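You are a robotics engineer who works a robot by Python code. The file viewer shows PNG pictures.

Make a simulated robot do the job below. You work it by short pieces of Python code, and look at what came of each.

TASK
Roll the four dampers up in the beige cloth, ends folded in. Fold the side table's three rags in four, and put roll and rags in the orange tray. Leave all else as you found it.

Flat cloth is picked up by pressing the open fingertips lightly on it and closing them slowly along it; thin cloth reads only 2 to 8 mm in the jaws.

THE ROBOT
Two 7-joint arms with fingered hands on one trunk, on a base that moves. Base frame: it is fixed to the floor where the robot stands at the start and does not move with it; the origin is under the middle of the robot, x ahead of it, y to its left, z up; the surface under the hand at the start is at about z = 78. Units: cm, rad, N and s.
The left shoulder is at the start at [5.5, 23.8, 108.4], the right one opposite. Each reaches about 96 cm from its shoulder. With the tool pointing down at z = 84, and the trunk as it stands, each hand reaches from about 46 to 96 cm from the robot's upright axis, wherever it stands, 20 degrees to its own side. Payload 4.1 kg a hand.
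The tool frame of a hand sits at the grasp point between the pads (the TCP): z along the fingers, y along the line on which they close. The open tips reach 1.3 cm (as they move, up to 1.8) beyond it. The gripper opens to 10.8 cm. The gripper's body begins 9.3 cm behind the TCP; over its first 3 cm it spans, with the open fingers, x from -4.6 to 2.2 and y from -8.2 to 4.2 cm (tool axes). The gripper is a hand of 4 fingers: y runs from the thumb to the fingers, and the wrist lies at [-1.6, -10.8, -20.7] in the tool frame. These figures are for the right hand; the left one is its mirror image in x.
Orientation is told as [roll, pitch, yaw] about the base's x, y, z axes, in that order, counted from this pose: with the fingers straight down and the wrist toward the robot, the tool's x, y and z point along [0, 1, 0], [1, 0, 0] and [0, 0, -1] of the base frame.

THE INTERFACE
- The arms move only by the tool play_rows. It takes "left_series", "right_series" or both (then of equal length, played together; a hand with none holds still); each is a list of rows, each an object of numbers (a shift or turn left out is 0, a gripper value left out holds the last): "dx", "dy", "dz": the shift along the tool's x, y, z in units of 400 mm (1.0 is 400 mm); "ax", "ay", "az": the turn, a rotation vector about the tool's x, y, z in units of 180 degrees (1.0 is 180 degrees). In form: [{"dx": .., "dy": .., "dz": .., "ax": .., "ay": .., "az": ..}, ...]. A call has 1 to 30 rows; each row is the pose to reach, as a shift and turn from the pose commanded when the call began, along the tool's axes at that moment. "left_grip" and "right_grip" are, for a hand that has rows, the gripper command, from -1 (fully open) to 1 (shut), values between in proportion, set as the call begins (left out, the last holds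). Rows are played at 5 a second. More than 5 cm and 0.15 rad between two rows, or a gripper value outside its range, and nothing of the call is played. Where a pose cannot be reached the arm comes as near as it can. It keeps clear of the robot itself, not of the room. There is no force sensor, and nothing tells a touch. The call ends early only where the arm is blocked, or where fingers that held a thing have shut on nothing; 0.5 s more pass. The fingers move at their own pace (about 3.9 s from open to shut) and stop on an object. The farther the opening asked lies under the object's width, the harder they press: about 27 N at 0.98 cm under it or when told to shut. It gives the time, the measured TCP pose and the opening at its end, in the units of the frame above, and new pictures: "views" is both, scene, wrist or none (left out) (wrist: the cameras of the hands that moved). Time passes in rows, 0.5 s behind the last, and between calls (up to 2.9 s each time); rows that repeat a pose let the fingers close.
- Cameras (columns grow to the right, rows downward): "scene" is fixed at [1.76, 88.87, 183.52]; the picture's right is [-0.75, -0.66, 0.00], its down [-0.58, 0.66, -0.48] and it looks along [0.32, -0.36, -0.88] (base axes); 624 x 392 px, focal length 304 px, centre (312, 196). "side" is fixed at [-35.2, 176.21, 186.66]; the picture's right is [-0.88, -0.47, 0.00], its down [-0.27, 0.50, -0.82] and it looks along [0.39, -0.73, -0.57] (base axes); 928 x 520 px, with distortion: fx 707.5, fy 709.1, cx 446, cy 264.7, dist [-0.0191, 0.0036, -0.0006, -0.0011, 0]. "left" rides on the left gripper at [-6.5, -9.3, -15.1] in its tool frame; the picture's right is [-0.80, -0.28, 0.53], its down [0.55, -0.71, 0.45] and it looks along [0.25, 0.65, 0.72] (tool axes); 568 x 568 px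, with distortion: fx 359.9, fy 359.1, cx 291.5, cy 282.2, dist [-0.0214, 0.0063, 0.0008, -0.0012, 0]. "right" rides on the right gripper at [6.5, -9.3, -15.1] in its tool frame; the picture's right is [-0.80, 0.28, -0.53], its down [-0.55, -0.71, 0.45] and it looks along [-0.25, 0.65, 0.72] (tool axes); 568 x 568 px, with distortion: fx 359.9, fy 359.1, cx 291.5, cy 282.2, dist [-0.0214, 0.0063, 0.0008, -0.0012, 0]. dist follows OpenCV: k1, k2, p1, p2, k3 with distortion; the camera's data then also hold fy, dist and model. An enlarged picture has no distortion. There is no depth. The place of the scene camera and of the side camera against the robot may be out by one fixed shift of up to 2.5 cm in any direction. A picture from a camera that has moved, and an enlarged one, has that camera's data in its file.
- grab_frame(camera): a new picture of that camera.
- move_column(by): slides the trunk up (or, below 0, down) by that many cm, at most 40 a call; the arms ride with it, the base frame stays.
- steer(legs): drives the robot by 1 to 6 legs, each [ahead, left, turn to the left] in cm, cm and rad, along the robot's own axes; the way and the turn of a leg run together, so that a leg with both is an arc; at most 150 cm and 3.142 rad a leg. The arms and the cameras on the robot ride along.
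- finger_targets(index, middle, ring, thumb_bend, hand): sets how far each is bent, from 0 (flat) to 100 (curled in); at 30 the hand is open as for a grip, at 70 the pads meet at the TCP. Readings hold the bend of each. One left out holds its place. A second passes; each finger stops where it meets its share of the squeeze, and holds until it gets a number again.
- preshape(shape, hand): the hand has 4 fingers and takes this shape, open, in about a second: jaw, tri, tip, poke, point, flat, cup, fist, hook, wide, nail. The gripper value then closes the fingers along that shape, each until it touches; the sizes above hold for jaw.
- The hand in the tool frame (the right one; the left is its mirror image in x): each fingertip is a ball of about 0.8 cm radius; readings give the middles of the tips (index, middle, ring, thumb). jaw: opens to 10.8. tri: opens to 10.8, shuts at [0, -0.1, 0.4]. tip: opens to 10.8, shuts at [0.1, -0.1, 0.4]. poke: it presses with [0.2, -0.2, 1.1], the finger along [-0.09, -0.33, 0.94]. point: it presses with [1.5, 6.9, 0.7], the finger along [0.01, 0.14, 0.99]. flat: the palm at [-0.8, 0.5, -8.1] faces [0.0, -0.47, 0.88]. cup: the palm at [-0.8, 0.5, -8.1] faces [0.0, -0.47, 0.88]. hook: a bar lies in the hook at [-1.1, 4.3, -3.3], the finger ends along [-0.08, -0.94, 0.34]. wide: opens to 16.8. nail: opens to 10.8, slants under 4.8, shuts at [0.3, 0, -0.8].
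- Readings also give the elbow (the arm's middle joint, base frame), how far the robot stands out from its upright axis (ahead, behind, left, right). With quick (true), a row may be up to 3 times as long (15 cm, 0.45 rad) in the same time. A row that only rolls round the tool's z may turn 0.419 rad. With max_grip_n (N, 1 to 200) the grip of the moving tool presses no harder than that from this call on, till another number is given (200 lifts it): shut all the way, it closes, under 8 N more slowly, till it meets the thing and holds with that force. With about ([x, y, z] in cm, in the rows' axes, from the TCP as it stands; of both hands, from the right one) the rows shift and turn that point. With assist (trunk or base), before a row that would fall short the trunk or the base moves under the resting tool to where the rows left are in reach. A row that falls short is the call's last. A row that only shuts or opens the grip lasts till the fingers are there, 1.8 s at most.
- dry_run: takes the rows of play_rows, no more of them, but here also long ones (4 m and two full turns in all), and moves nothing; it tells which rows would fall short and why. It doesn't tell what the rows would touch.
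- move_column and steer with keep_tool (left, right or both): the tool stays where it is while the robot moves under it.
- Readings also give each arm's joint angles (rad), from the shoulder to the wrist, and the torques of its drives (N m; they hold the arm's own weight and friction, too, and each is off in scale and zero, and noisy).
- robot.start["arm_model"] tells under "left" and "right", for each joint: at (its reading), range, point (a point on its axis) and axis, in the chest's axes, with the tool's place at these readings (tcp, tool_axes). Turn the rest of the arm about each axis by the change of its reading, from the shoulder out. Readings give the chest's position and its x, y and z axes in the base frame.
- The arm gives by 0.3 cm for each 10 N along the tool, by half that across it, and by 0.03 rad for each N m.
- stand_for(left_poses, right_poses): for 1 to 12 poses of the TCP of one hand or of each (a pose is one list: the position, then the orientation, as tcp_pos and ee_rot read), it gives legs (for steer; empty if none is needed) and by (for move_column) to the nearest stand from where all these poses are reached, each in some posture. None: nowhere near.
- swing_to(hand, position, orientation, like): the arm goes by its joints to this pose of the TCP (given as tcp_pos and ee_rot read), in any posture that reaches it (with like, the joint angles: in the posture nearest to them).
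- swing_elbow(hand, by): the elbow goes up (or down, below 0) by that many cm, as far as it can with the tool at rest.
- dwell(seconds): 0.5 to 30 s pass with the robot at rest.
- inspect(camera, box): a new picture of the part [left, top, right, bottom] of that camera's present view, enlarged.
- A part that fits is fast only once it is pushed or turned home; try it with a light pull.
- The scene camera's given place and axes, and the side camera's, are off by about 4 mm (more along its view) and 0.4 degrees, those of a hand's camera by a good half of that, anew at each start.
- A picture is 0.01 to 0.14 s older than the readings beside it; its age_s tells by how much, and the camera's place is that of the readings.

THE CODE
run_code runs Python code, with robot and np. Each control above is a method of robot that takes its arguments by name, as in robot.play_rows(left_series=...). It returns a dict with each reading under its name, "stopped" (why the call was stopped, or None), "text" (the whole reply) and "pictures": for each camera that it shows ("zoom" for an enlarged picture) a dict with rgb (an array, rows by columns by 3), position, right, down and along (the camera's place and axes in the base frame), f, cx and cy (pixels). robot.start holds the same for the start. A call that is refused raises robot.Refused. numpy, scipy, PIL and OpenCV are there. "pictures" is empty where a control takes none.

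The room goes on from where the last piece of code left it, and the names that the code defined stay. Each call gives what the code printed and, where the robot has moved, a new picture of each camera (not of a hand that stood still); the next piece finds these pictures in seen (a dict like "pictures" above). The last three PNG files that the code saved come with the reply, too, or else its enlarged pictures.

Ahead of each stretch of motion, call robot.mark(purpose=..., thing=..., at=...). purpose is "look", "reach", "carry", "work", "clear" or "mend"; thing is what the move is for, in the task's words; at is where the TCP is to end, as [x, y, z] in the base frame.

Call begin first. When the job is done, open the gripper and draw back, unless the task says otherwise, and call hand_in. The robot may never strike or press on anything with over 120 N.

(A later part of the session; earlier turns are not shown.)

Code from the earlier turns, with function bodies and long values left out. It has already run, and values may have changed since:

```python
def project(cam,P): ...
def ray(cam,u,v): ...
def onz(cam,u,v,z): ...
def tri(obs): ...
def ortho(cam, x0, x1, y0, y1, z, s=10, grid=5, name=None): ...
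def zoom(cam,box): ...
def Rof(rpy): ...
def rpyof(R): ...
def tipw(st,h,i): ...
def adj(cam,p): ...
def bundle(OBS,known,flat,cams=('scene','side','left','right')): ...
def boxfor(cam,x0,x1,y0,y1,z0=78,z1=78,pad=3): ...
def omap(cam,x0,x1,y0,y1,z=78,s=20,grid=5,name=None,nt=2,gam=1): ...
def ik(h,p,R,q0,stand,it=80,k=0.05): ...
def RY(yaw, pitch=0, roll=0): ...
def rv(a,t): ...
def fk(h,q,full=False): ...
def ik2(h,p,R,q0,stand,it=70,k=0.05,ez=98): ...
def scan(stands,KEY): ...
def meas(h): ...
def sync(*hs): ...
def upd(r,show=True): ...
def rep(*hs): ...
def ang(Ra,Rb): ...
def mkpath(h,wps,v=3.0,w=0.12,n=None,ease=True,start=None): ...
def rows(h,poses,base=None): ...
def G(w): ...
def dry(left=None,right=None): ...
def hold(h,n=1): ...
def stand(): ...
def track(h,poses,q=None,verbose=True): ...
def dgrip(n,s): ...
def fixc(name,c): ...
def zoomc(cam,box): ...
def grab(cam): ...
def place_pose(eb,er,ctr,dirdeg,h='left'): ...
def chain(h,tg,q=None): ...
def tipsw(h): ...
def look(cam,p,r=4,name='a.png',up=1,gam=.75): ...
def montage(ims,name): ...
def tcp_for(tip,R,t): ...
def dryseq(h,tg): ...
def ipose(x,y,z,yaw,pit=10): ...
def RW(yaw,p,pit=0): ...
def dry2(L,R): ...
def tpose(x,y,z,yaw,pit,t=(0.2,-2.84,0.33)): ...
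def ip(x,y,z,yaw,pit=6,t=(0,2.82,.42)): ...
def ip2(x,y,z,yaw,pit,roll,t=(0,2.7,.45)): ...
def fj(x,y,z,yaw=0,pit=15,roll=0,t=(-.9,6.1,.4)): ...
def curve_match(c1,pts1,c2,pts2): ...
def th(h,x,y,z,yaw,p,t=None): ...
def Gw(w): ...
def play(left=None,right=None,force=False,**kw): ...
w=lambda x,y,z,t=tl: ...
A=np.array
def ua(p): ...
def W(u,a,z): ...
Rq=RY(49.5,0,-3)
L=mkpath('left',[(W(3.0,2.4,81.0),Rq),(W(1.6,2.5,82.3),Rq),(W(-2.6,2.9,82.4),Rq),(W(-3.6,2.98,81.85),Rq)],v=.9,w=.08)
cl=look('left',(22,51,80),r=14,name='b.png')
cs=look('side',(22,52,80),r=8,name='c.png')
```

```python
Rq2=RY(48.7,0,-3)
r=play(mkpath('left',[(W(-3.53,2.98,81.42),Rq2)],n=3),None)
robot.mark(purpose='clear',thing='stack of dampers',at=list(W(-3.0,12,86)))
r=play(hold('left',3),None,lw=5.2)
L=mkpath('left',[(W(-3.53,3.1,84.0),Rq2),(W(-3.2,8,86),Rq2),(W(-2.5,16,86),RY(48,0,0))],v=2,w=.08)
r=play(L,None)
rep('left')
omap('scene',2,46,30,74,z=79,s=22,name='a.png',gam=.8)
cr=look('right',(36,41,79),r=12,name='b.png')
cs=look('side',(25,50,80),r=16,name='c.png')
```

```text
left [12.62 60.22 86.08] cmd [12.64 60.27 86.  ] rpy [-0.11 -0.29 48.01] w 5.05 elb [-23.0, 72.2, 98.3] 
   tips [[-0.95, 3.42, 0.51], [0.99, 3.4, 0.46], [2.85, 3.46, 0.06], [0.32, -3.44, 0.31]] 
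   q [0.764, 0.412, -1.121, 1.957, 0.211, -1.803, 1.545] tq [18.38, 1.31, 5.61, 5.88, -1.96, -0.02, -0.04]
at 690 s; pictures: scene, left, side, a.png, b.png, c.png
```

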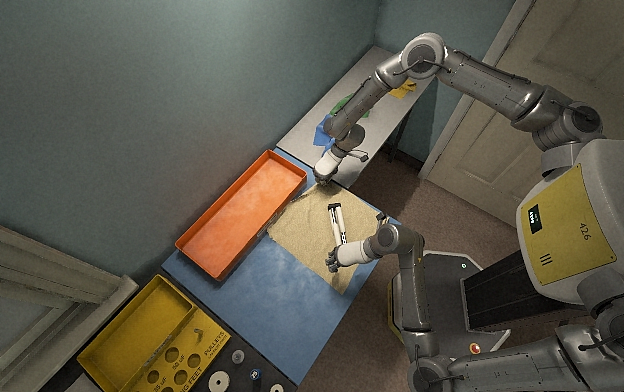

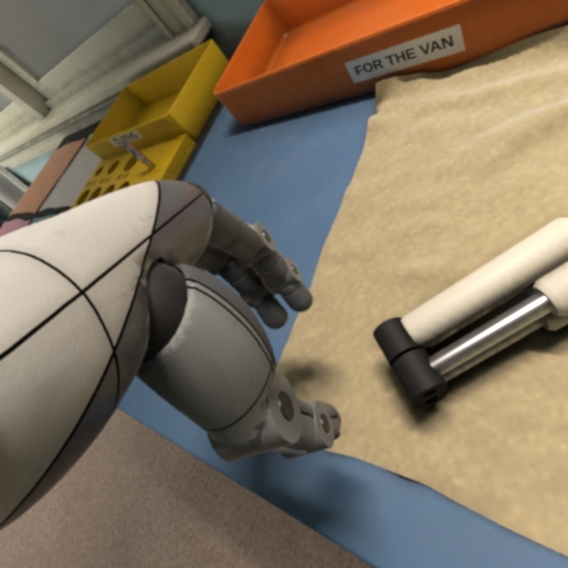

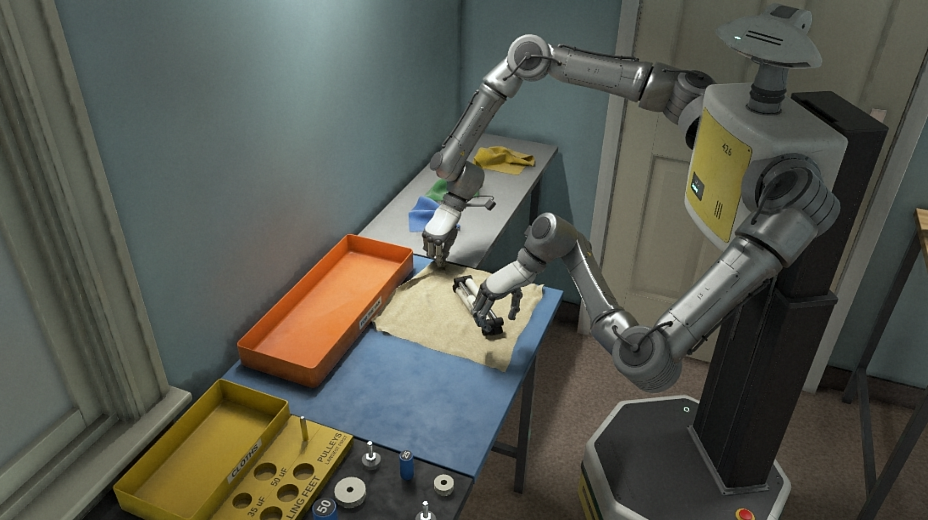

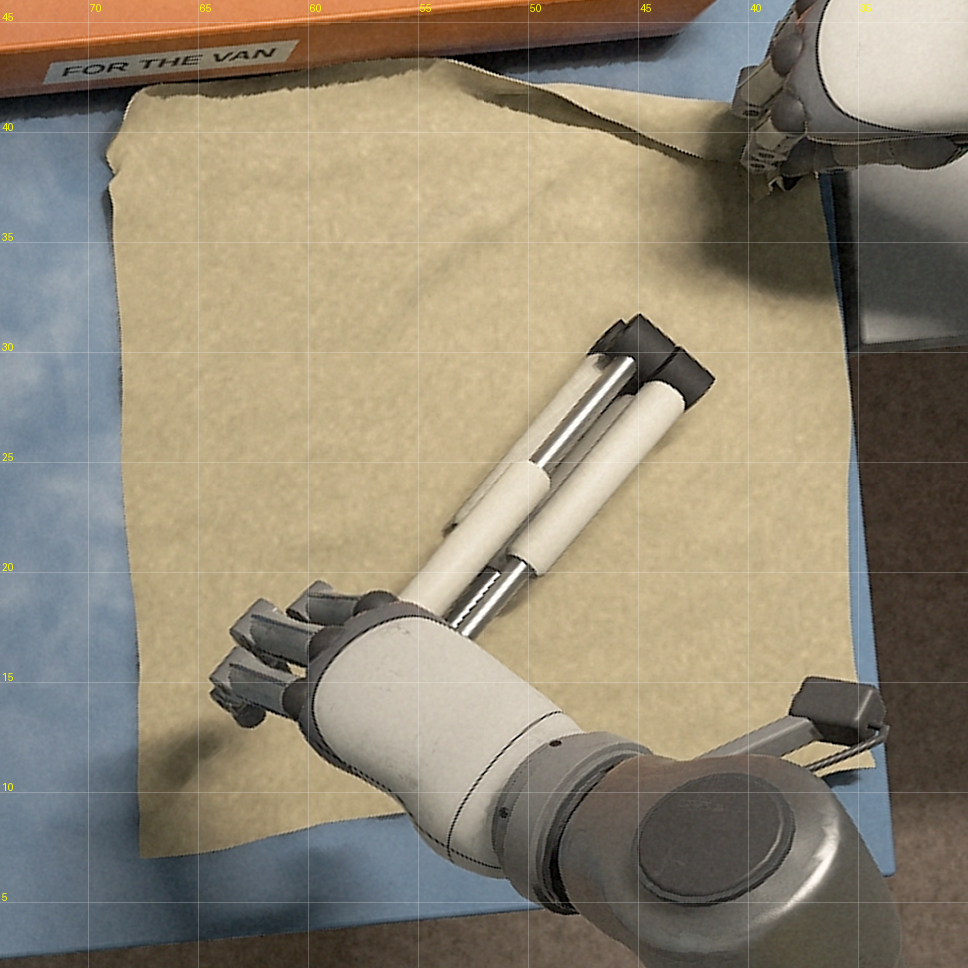

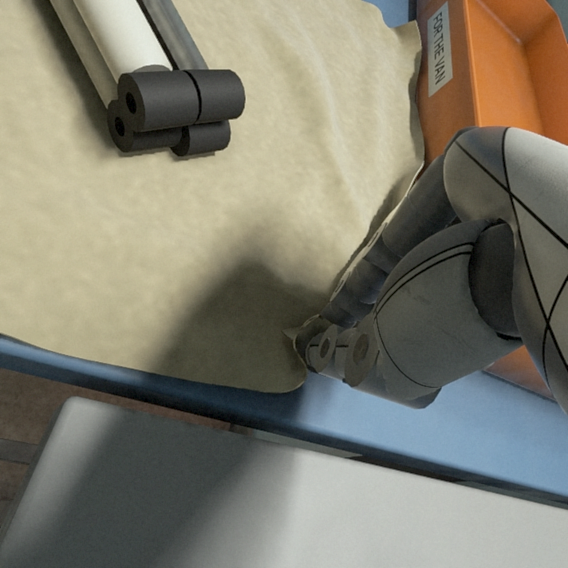

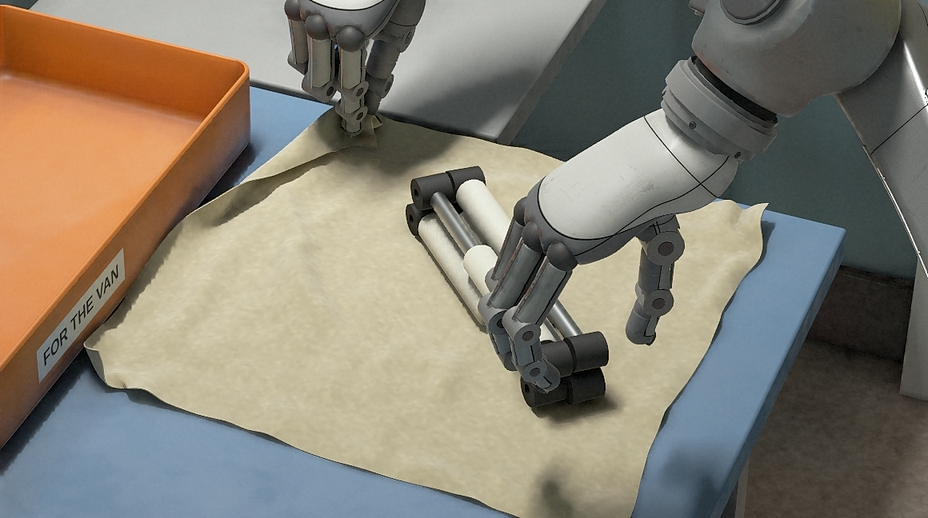

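```python
upd(robot.preshape(shape='tip',hand='left'))
Rl=RY(49,0,-20)
pinL=A([9.6,65.4,78.9])
L=mkpath('left',[(pinL+[0.5,-.5,4.5],RY(49,0,-14)),(pinL+[0,0,1.6],Rl)],n=14)
Rr=mkpath('right',[(W(-2.2,-15.6,83.2),RW(82,-6)),(W(-2.8,-12.5,86.3),RW(82,-6))],n=14)
# check the end of the left fold too
Lend=mkpath('left',[(W(-2,17,86),RY(49,0,10)),(W(-3.4,7.8,83.6),RY(45,0,50))],start=L[-1],n=14)
print(dry2(L+Lend,Rr+[(A([35,25,95.]),RW(82,-6))]*14))
robot.mark(purpose='work',thing='right end of the beige cloth',at=list(W(-3.5,0,84)))
r=play(L,Rr,lw=3.1)
rep(); print(tipsw('left'))
omap('scene',2,46,30,74,z=79,s=22,name='a.png',gam=.8)
cr=look('right',(33,43,82),r=12,name='b.png')
cs=look('side',(30,46,82),r=12,name='c.png')
```

```text
right hand would fall short: row 15, 16, 17, 18, 19, 20, 21, 22, 23, 24, 25, 26, 27, 28 (row 15: joint 3, 5 at its end (1 is at the shoulder); short by 5.9 cm and 0.0 rad; another posture of the arm reaches the last pose; with assist the robot looks for a place from which the rows are in reach)
left [ 9.55 65.44 80.55] cmd [ 9.6 65.4 80.5] rpy [-19.82   0.    48.99] w 3.05 elb [-35.79, 74.4, 95.0] 
   tips [[0.01, 2.27, 0.46], [1.1, -0.41, -5.15], [2.71, -0.75, -5.96], [0.1, -2.4, 0.28]] 
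   q [0.483, 0.613, -0.998, 1.993, 0.108, -1.29, 1.611] tq [15.04, 3.73, 5.38, 7.48, -2.12, 0.38, 0.06]
right [34.17 41.69 86.38] cmd [34.27 41.72 86.3 ] rpy [-5.79 -0.92 82.22] w 0.0 elb [23.8, 16.4, 136.4] 
   tips [[0.24, 0.39, 0.37], [-0.91, -0.17, -6.3], [-2.68, -0.57, -7.04], [0.09, -1.1, 0.28]] 
   q [1.815, 0.866, -2.478, 1.559, -2.267, -0.113, -2.1] tq [24.31, 5.67, 5.79, -2.06, 0.36, -0.43, -0.22]
[array([11.15, 67.06, 80.11]), array([ 7.98, 63.63, 80.25])]
at 695 s; pictures: scene, right, left, side, a.png, b.png, c.png
```

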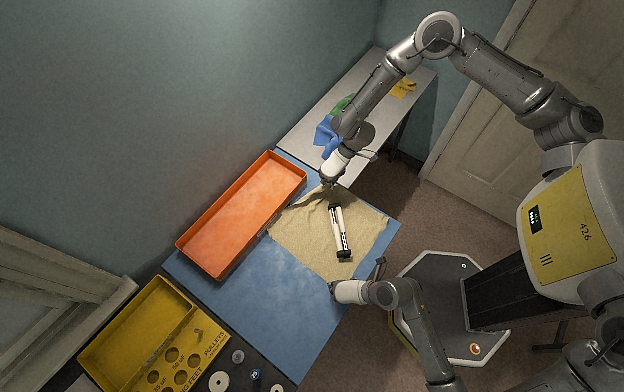

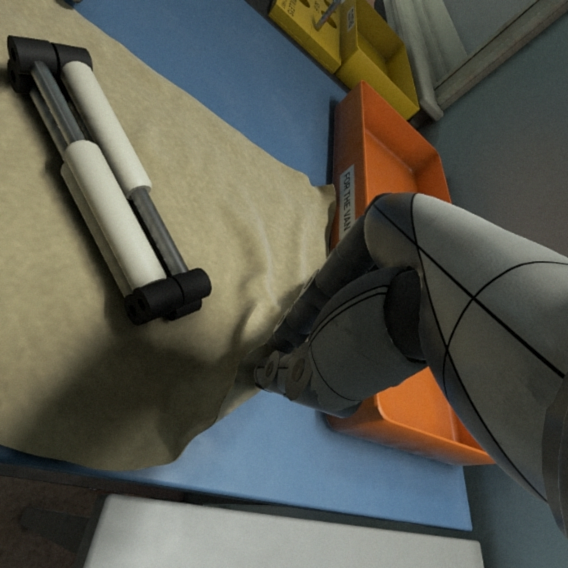

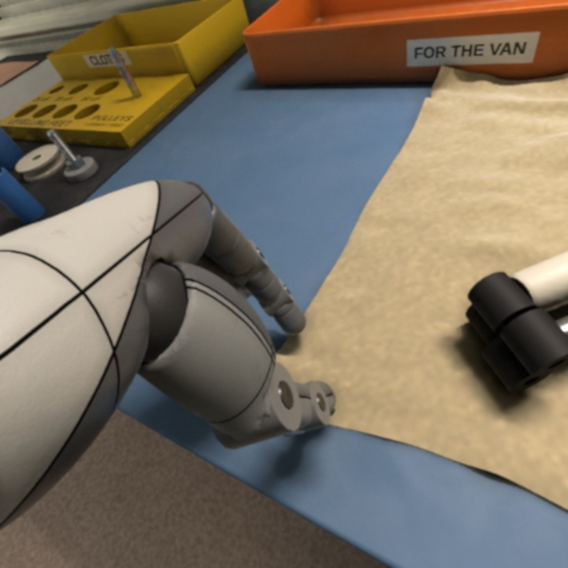

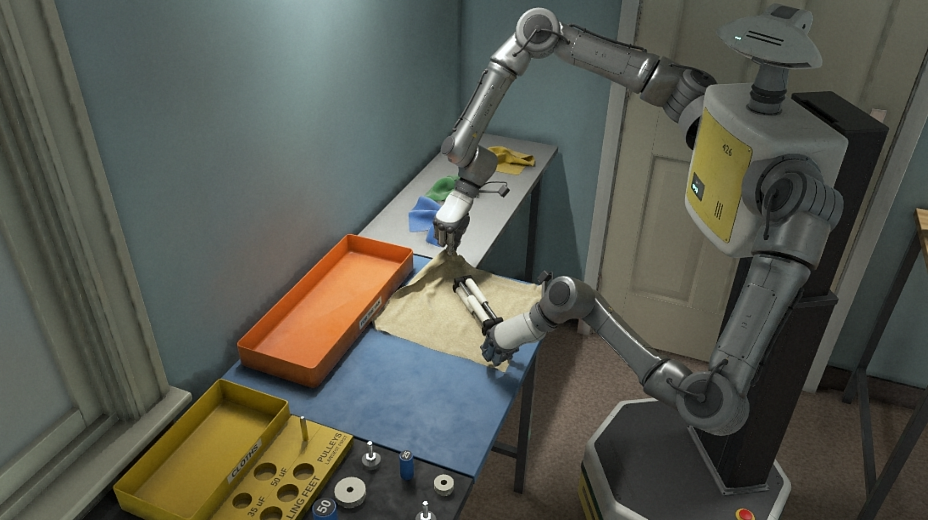

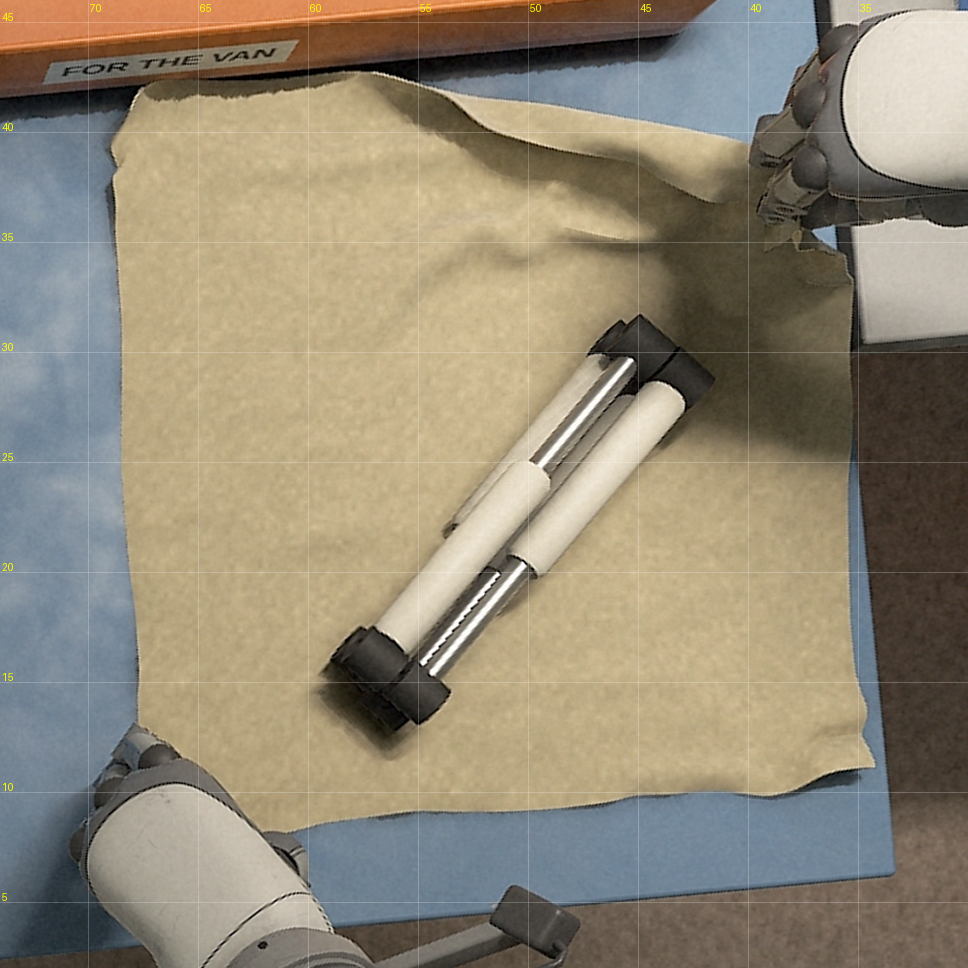

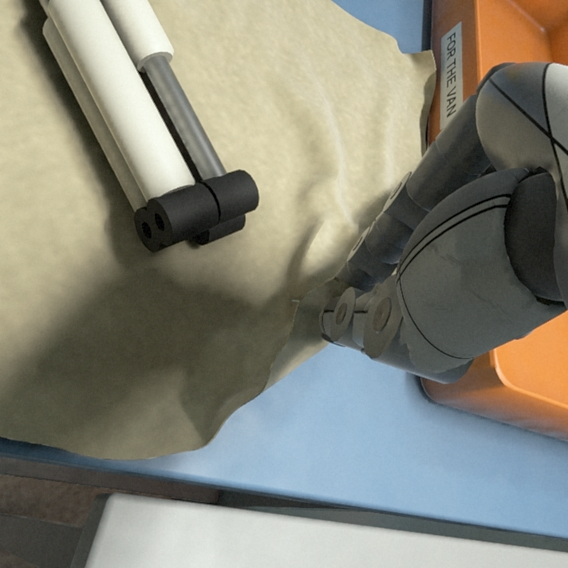

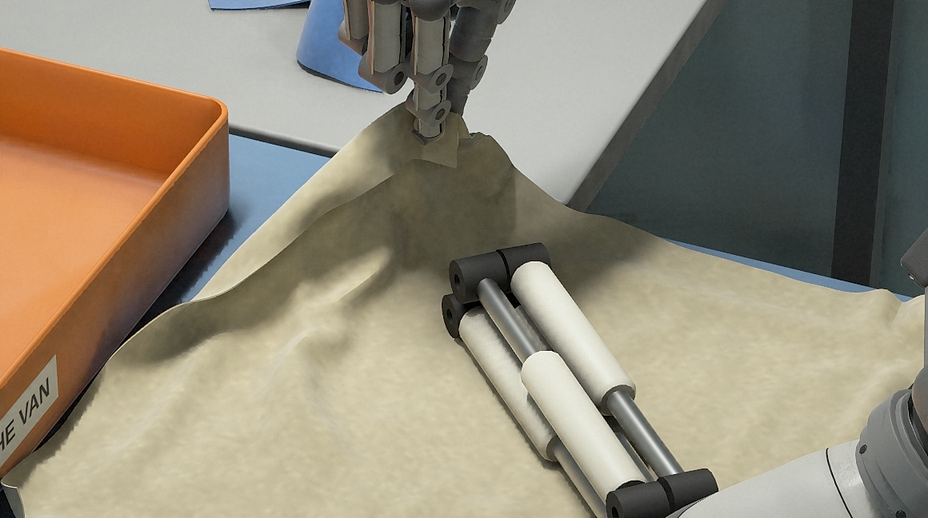

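```python
pinL=A([9.95,65.3,78.95])
L=mkpath('left',[(pinL,Rl)],n=4)
Rr=mkpath('right',[(W(-3.1,-9.5,88.3),RW(82,-6)),(W(-3.3,-6.0,88.9),RW(82,-6))],n=13)
r=play(L,Rr[:4])
r=play(hold('left',9),Rr[4:],left_grip=1,max_grip_n=7)
rep(); print(tipsw('left'))
cl=look('left',pinL,r=7,name='a.png')
cr=look('right',(29,45,84),r=12,name='b.png')
cs=look('side',(30,46,82),r=12,name='c.png')
```

```text
left [ 9.92 65.29 79.5 ] cmd [ 9.95 65.3  78.95] rpy [-20.     0.11  48.87] w 0.0 elb [-35.5, 74.2, 94.9] 
   tips [[-0.19, 0.37, 0.42], [0.84, -0.42, -6.2], [2.63, -0.63, -6.93], [-0.14, -1.01, 0.42]] 
   q [0.485, 0.604, -1.014, 1.955, 0.099, -1.258, 1.621] tq [11.29, 5.59, 2.73, 2.59, -0.49, -0.74, -0.33]
right [28.97 45.47 88.94] cmd [28.97 45.51 88.9 ] rpy [-5.9  -0.92 82.1 ] w 0.0 elb [23.2, 17.1, 138.0] 
   tips [[0.21, 0.51, 0.43], [-0.92, -0.15, -6.44], [-2.68, -0.57, -7.04], [0.15, -1.05, 0.42]] 
   q [1.857, 0.86, -2.37, 1.684, -2.22, 0.051, -2.112] tq [22.84, 5.9, 7.86, -1.97, 0.29, -0.47, -0.32]
[array([10.41, 65.36, 79.17]), array([ 9.46, 64.35, 79.16])]
at 700 s; pictures: scene, right, left, side, a.png, b.png, c.png
```

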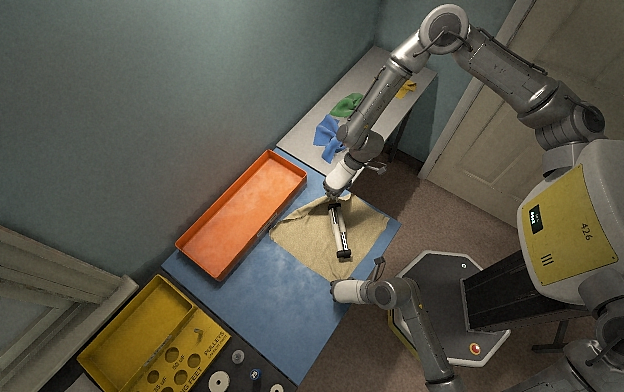

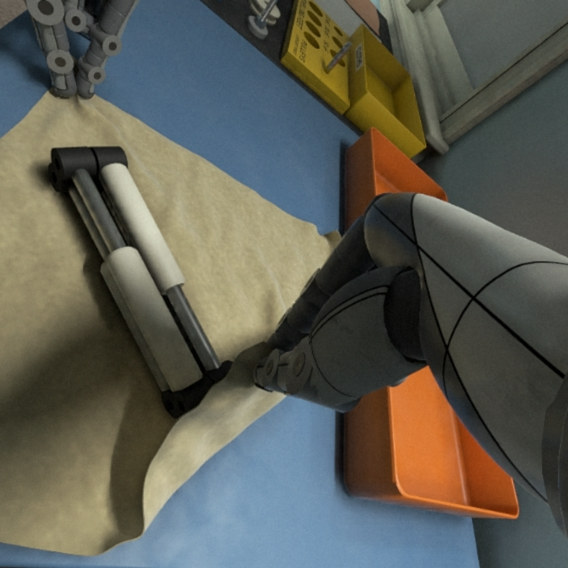

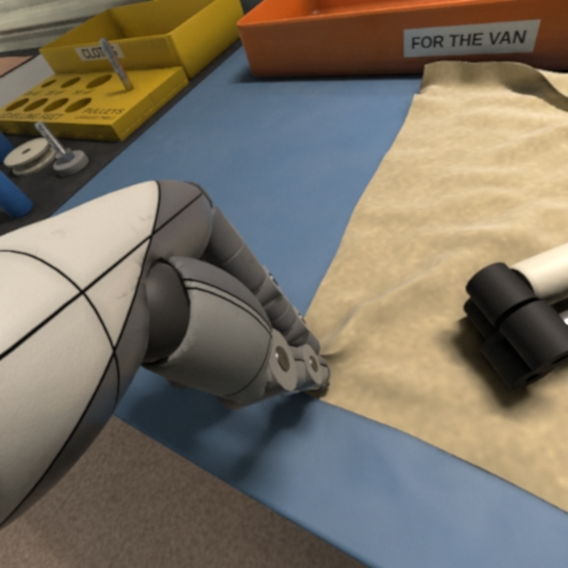

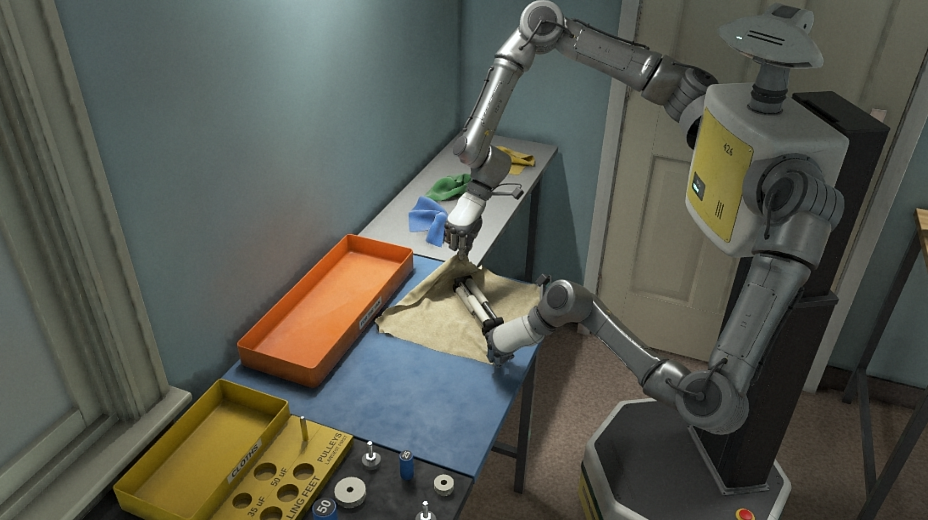

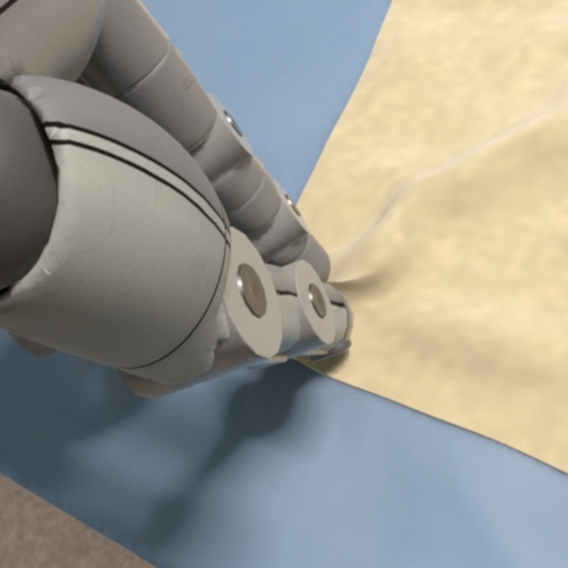

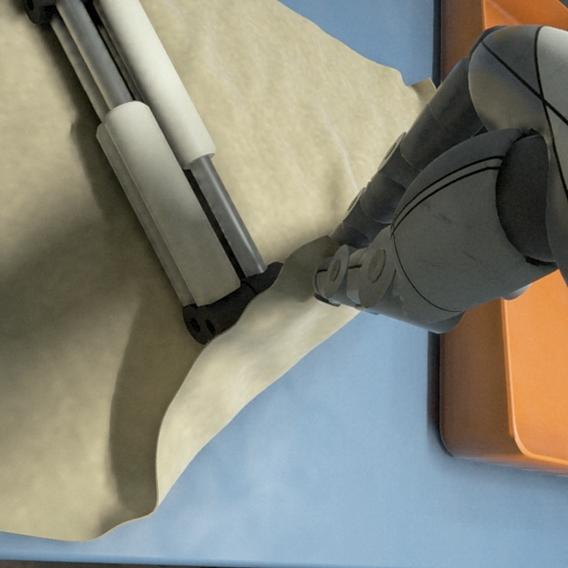

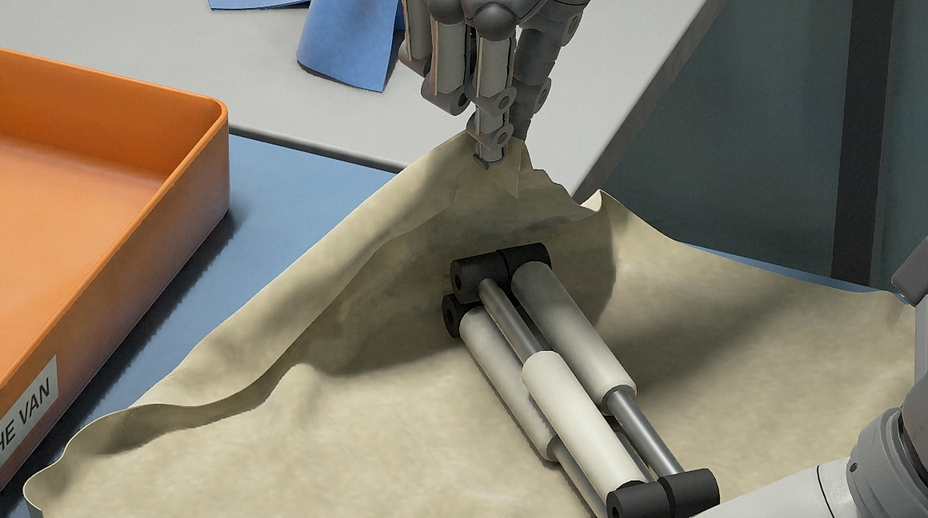

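```python
cS=look('scene',(30,45,82),r=12,name='a.png',up=2)
cl=look('left',(30,45,82),r=12,name='b.png')
cr=look('right',(31,43,80),r=9,name='c.png')
```

```text
Traceback (most recent call last):
  File "code243", line 2, in <module>
    cl=look('left',(30,45,82),r=12,name='b.png')
  File "code34", line 6, in look
    z=zoomc(cam,[max(0,uv[0]-kx),max(0,uv[1]-ky),min(W,uv[0]+kx),min(H,uv[1]+ky)])
  File "code18", line 8, in zoomc
    def zoomc(cam,box): return fixc(cam,zoom(cam,box))
                                        ~~~~^^^^^^^^^
  File "code3", line 3, in zoom
    return robot.inspect(camera=cam,box=[int(b) for b in box])['pictures']['zoom']
           ~~~~~~~~~~~~~^^^^^^^^^^^^^^^^^^^^^^^^^^^^^^^^^^^^^^
Refused: 630 is not a number from 0 to 568
at 704 s; pictures: a.png
```

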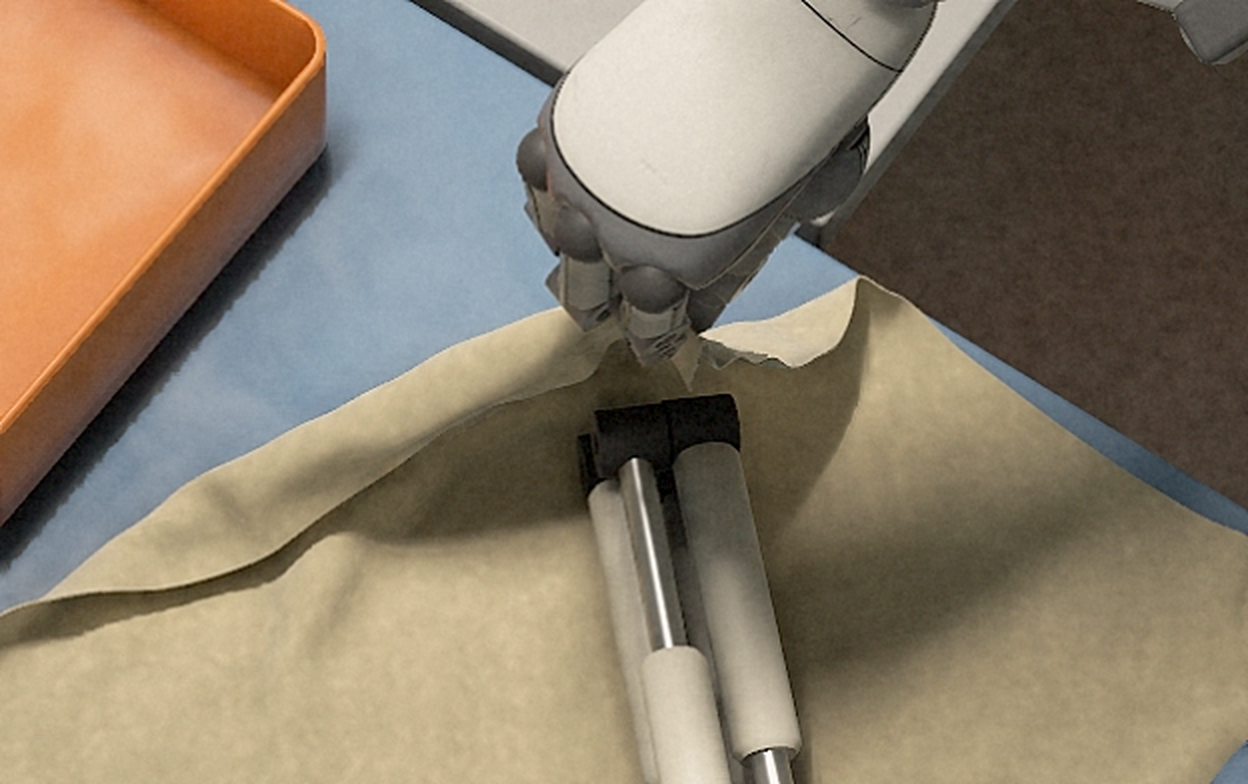

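```python
Rr=mkpath('right',[(W(-3.4,-3.2,88.8),RW(80,-6)),(W(-3.4,-0.8,87.8),RW(78,-6))],n=7)
L=mkpath('left',[(pinL+[0,0,.55],Rl)],n=7)
r=play(L,Rr,max_grip_n=18)
rep()
cS=look('scene',(28,47,82),r=12,name='a.png',up=2)
cr=look('right',(30,44,81),r=9,name='b.png')
cs=look('side',(29,47,82),r=11,name='c.png')
```

```text
left [ 9.89 65.29 79.53] cmd [ 9.95 65.3  79.5 ] rpy [-19.82   0.    48.99] w 0.0 elb [-35.6, 74.11, 94.9] 
   tips [[-0.17, 0.36, 0.39], [0.88, -0.24, -6.44], [2.67, -0.44, -7.1], [-0.14, -1.01, 0.42]] 
   q [0.483, 0.602, -1.014, 1.96, 0.096, -1.265, 1.621] tq [15.37, 4.43, 5.51, 8.01, -1.95, 0.46, -0.1]
right [24.94 48.81 87.86] cmd [24.93 48.78 87.8 ] rpy [-5.79 -1.38 78.09] w 0.0 elb [24.5, 16.2, 134.0] 
   tips [[0.17, 0.33, 0.36], [-0.92, -0.15, -6.44], [-2.68, -0.57, -7.04], [0.15, -1.05, 0.42]] 
   q [1.721, 0.88, -2.105, 1.765, -2.286, 0.333, -2.066] tq [22.57, 7.02, 8.8, -0.64, 0.36, -0.43, -0.19]
at 706 s; pictures: scene, right, side, a.png, b.png, c.png
```

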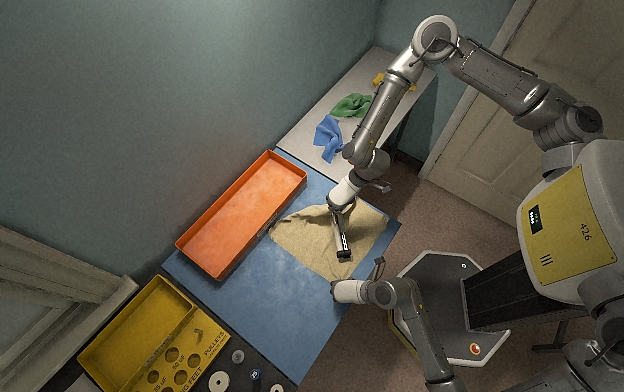

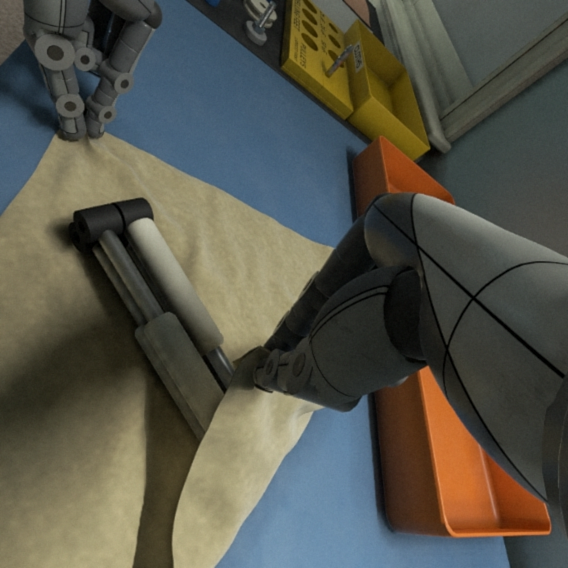

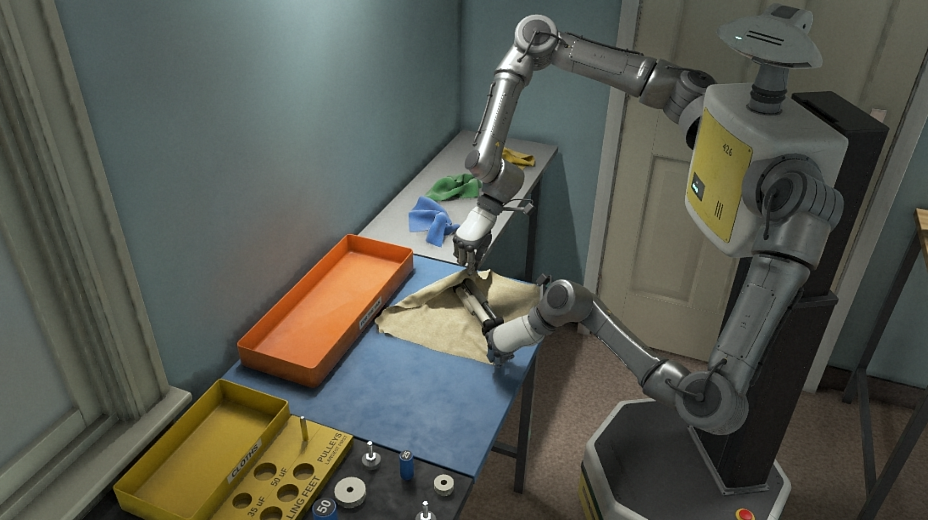

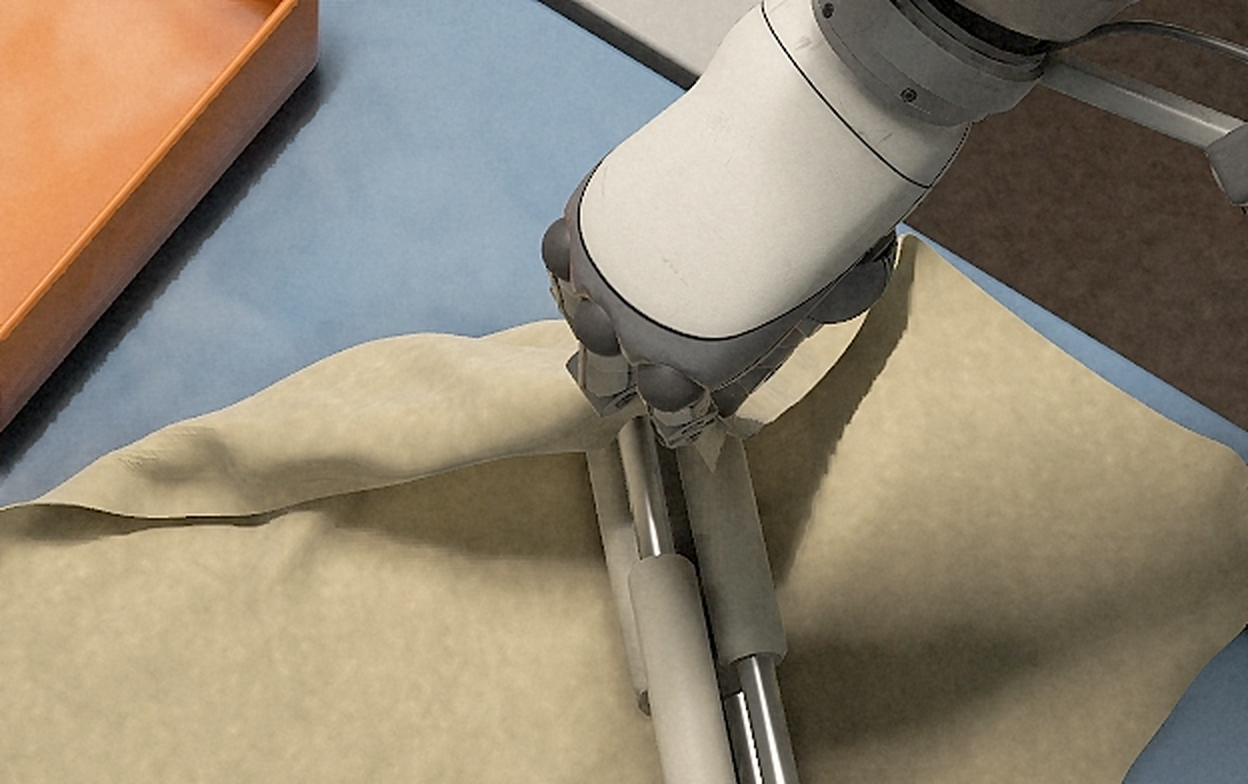

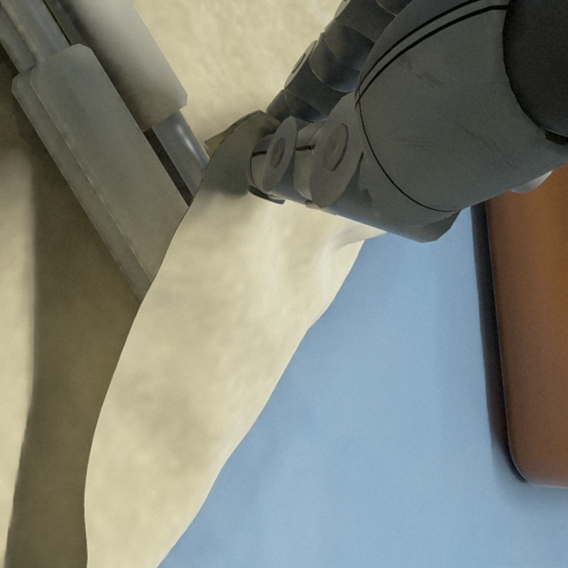

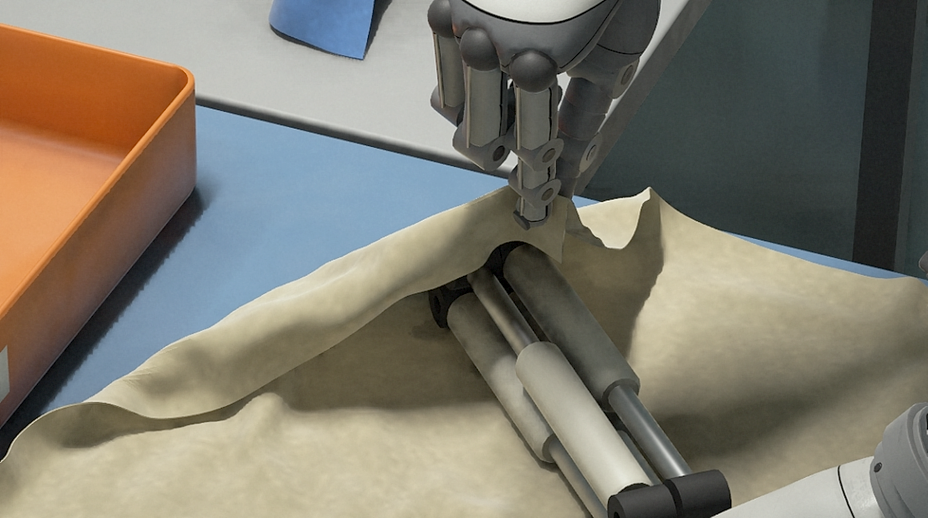

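```python
for p in [(560,322),(420,333),(220,412),(40,498),(905,237),(715,470)]:
    print(p,[ua(onz(cS,p[0]/2,p[1]/2,z)) for z in (78.5,80,82,86)])
for p in [(385,235),(360,250),(310,330),(240,450),(165,565)]:
    print(p,[ua(onz(cr,*p,z)) for z in (78.5,80,82)])
```

```text
(560, 322) [array([-1.52, -8.8 ]), array([-1.32, -8.06]), array([-1.06, -7.08]), array([-0.55, -5.11])]
(420, 333) [array([ 3.  , -9.09]), array([ 3.13, -8.34]), array([ 3.3 , -7.35]), array([ 3.64, -5.37])]
(220, 412) [array([ 9.71, -7.26]), array([ 9.74, -6.54]), array([ 9.79, -5.59]), array([ 9.87, -3.67])]
(40, 498) [array([15.68, -5.14]), array([15.62, -4.46]), array([15.55, -3.54]), array([15.41, -1.71])]
(905, 237) [array([-13.17, -10.18]), array([-12.81,  -9.42]), array([-12.32,  -8.41]), array([-11.35,  -6.39])]
(715, 470) [array([-5.44, -2.93]), array([-5.19, -2.27]), array([-4.86, -1.4 ]), array([-4.19,  0.34])]
(385, 235) [array([ 5.34, -8.18]), array([ 4.01, -7.55]), array([ 2.24, -6.72])]
(360, 250) [array([ 3.7 , -7.78]), array([ 2.48, -7.17]), array([ 0.84, -6.37])]
(310, 330) [array([-0.39, -8.38]), array([-1.36, -7.74]), array([-2.65, -6.89])]
(240, 450) [array([-5.04, -9.22]), array([-5.71, -8.52]), array([-6.61, -7.6 ])]
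(165, 565) [array([-8.67, -9.65]), array([-9.11, -8.93]), array([-9.7 , -7.97])]
at 706 s; pictures: none, as the robot has not moved
```

```python
Rr=mkpath('right',[(W(-3.4,0.3,85.8),RW(77,-6)),(W(-3.4,0.9,83.8),RW(76,-6))],n=6)
r=play(None,Rr)
robot.mark(purpose='clear',thing='right end of the beige cloth',at=list(W(-5,-2,90)))
r=play(None,hold('right',4),rw=3.1)
Rr=mkpath('right',[(W(-3.5,1.0,86.5),RW(76,-6)),(W(-5.5,-3,91),RW(72,-6))],n=7)
r=play(None,Rr)
rep('right')
cS=look('scene',(26,49,82),r=16,name='a.png',up=2)
cr=look('right',(27,47,81),r=14,name='b.png')
cs=look('side',(26,49,81),r=14,name='c.png')
```

```text
right [25.33 45.76 91.06] cmd [25.26 45.76 91.  ] rpy [-6.02 -2.01 72.19] w 3.1 elb [24.51, 11.6, 135.4] 
   tips [[-0.02, 2.25, 0.36], [-1.03, -0.38, -5.18], [-2.64, -0.74, -6.01], [-0.14, -2.4, 0.26]] 
   q [1.733, 1.009, -2.047, 1.883, -2.285, 0.45, -2.042] tq [22.43, 6.22, 9.26, -0.47, 0.38, -0.4, -0.27]
at 711 s; pictures: scene, right, side, a.png, b.png, c.png
```

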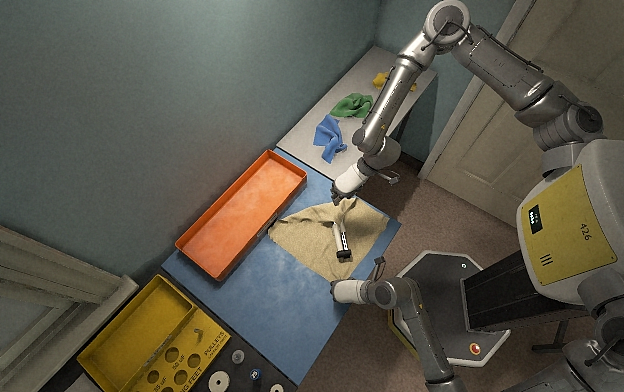

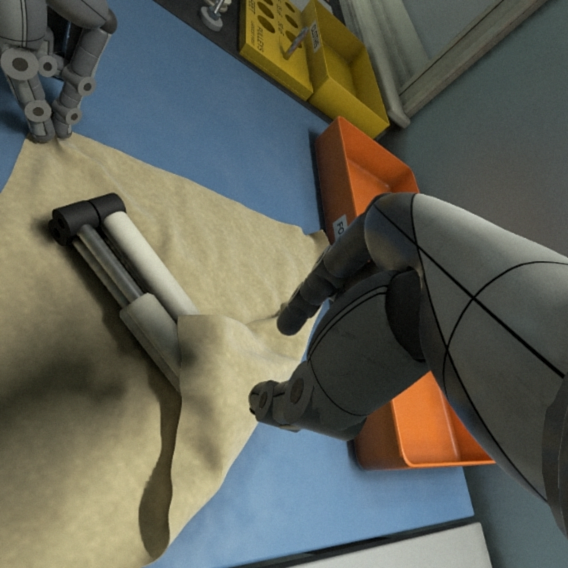

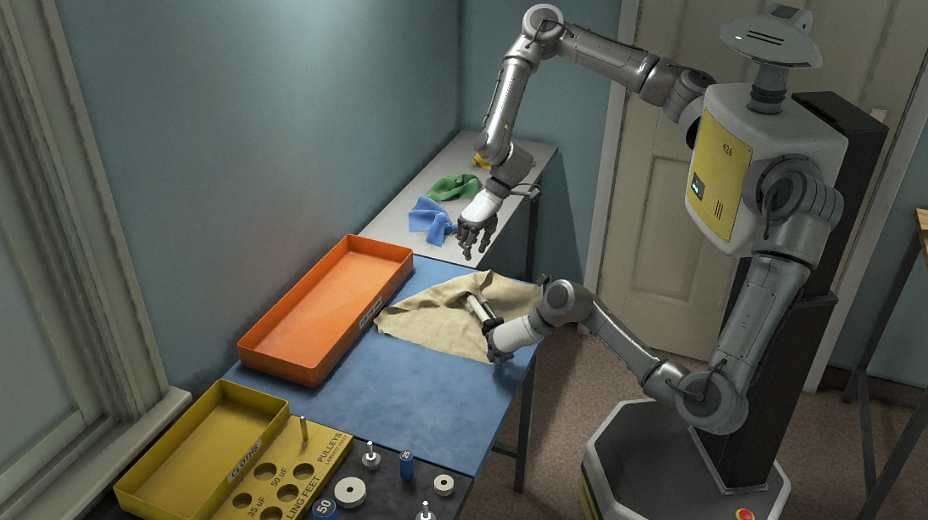

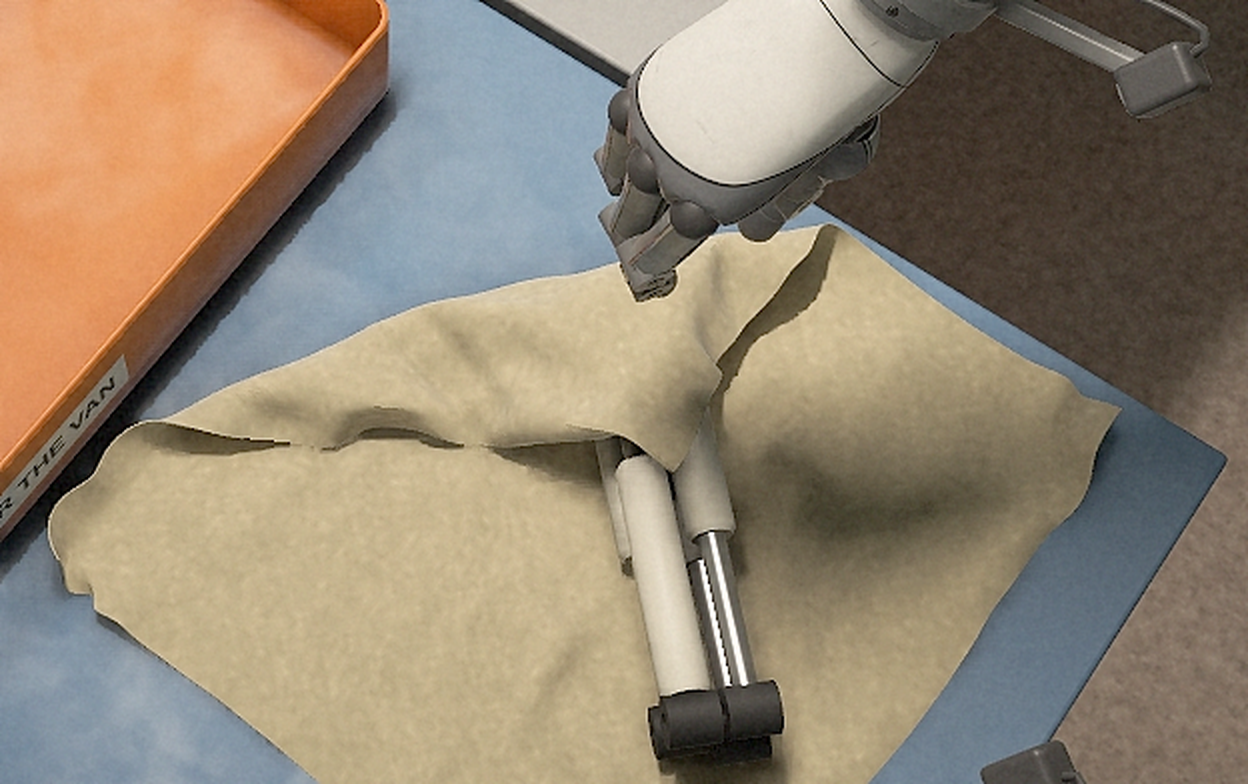

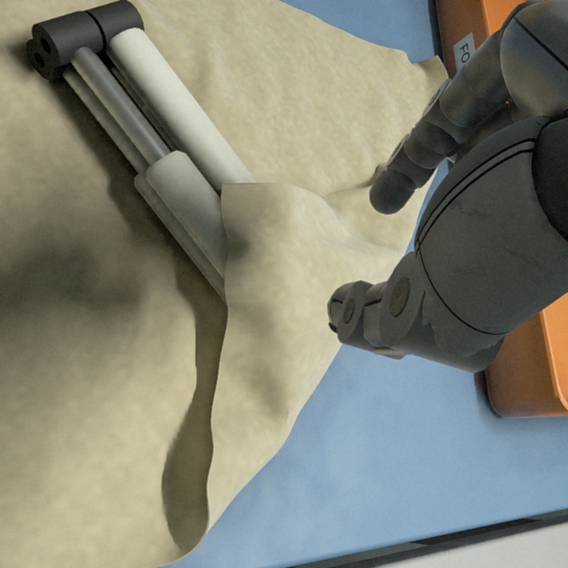

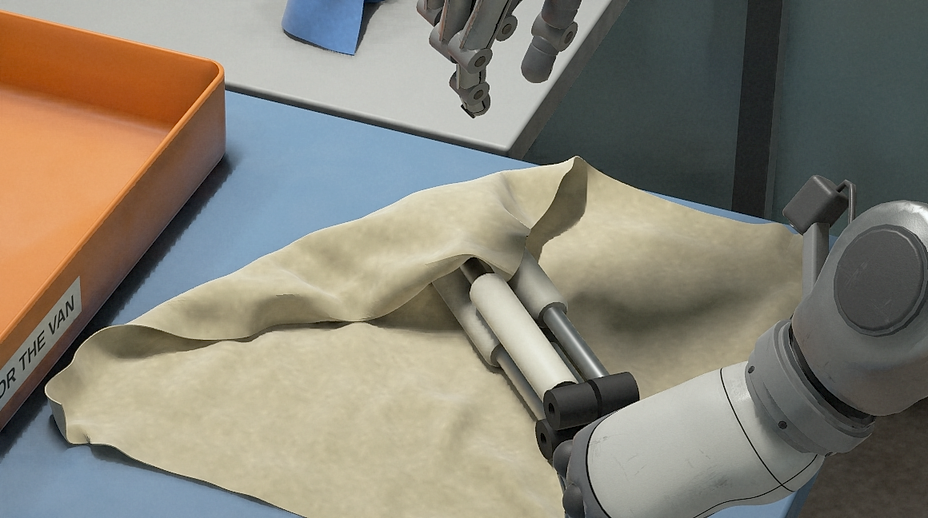

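```python
tl=A([-.15,-.3,.42])
def LP(u,a,z,R): return (tcp_for(W(u,a,z),R,tl),R)
wp=[LP(-1.2,19.8,82.8,RY(49,0,-10)),LP(-2.0,16.5,85.8,RY(48,0,8)),LP(-2.6,13.0,86.5,RY(47,0,25)),LP(-3.0,10.4,85.3,RY(46,0,40)),LP(-3.2,8.7,83.5,RY(45,0,52))]
L=mkpath('left',wp,v=1.3,w=.075)
Rr=mkpath('right',[((33,44,95),RW(68,-4)),((44,45,95),RW(60,0))],n=12)
Rr=Rr+[Rr[-1]]*(len(L)-len(Rr))
print(len(L),dry2(L,Rr))
```

```text
21 right hand would fall short: row 9, 10, 11, 12, 13, 14, 15, 16, 17, 18, 19, 20, 21 (row 9: joint 7 at its end (1 is at the shoulder); short by 1.2 cm and 0.017 rad; another posture of the arm reaches the last pose; with assist the robot looks for a place from which the rows are in reach)
at 711 s; pictures: scene, side
```

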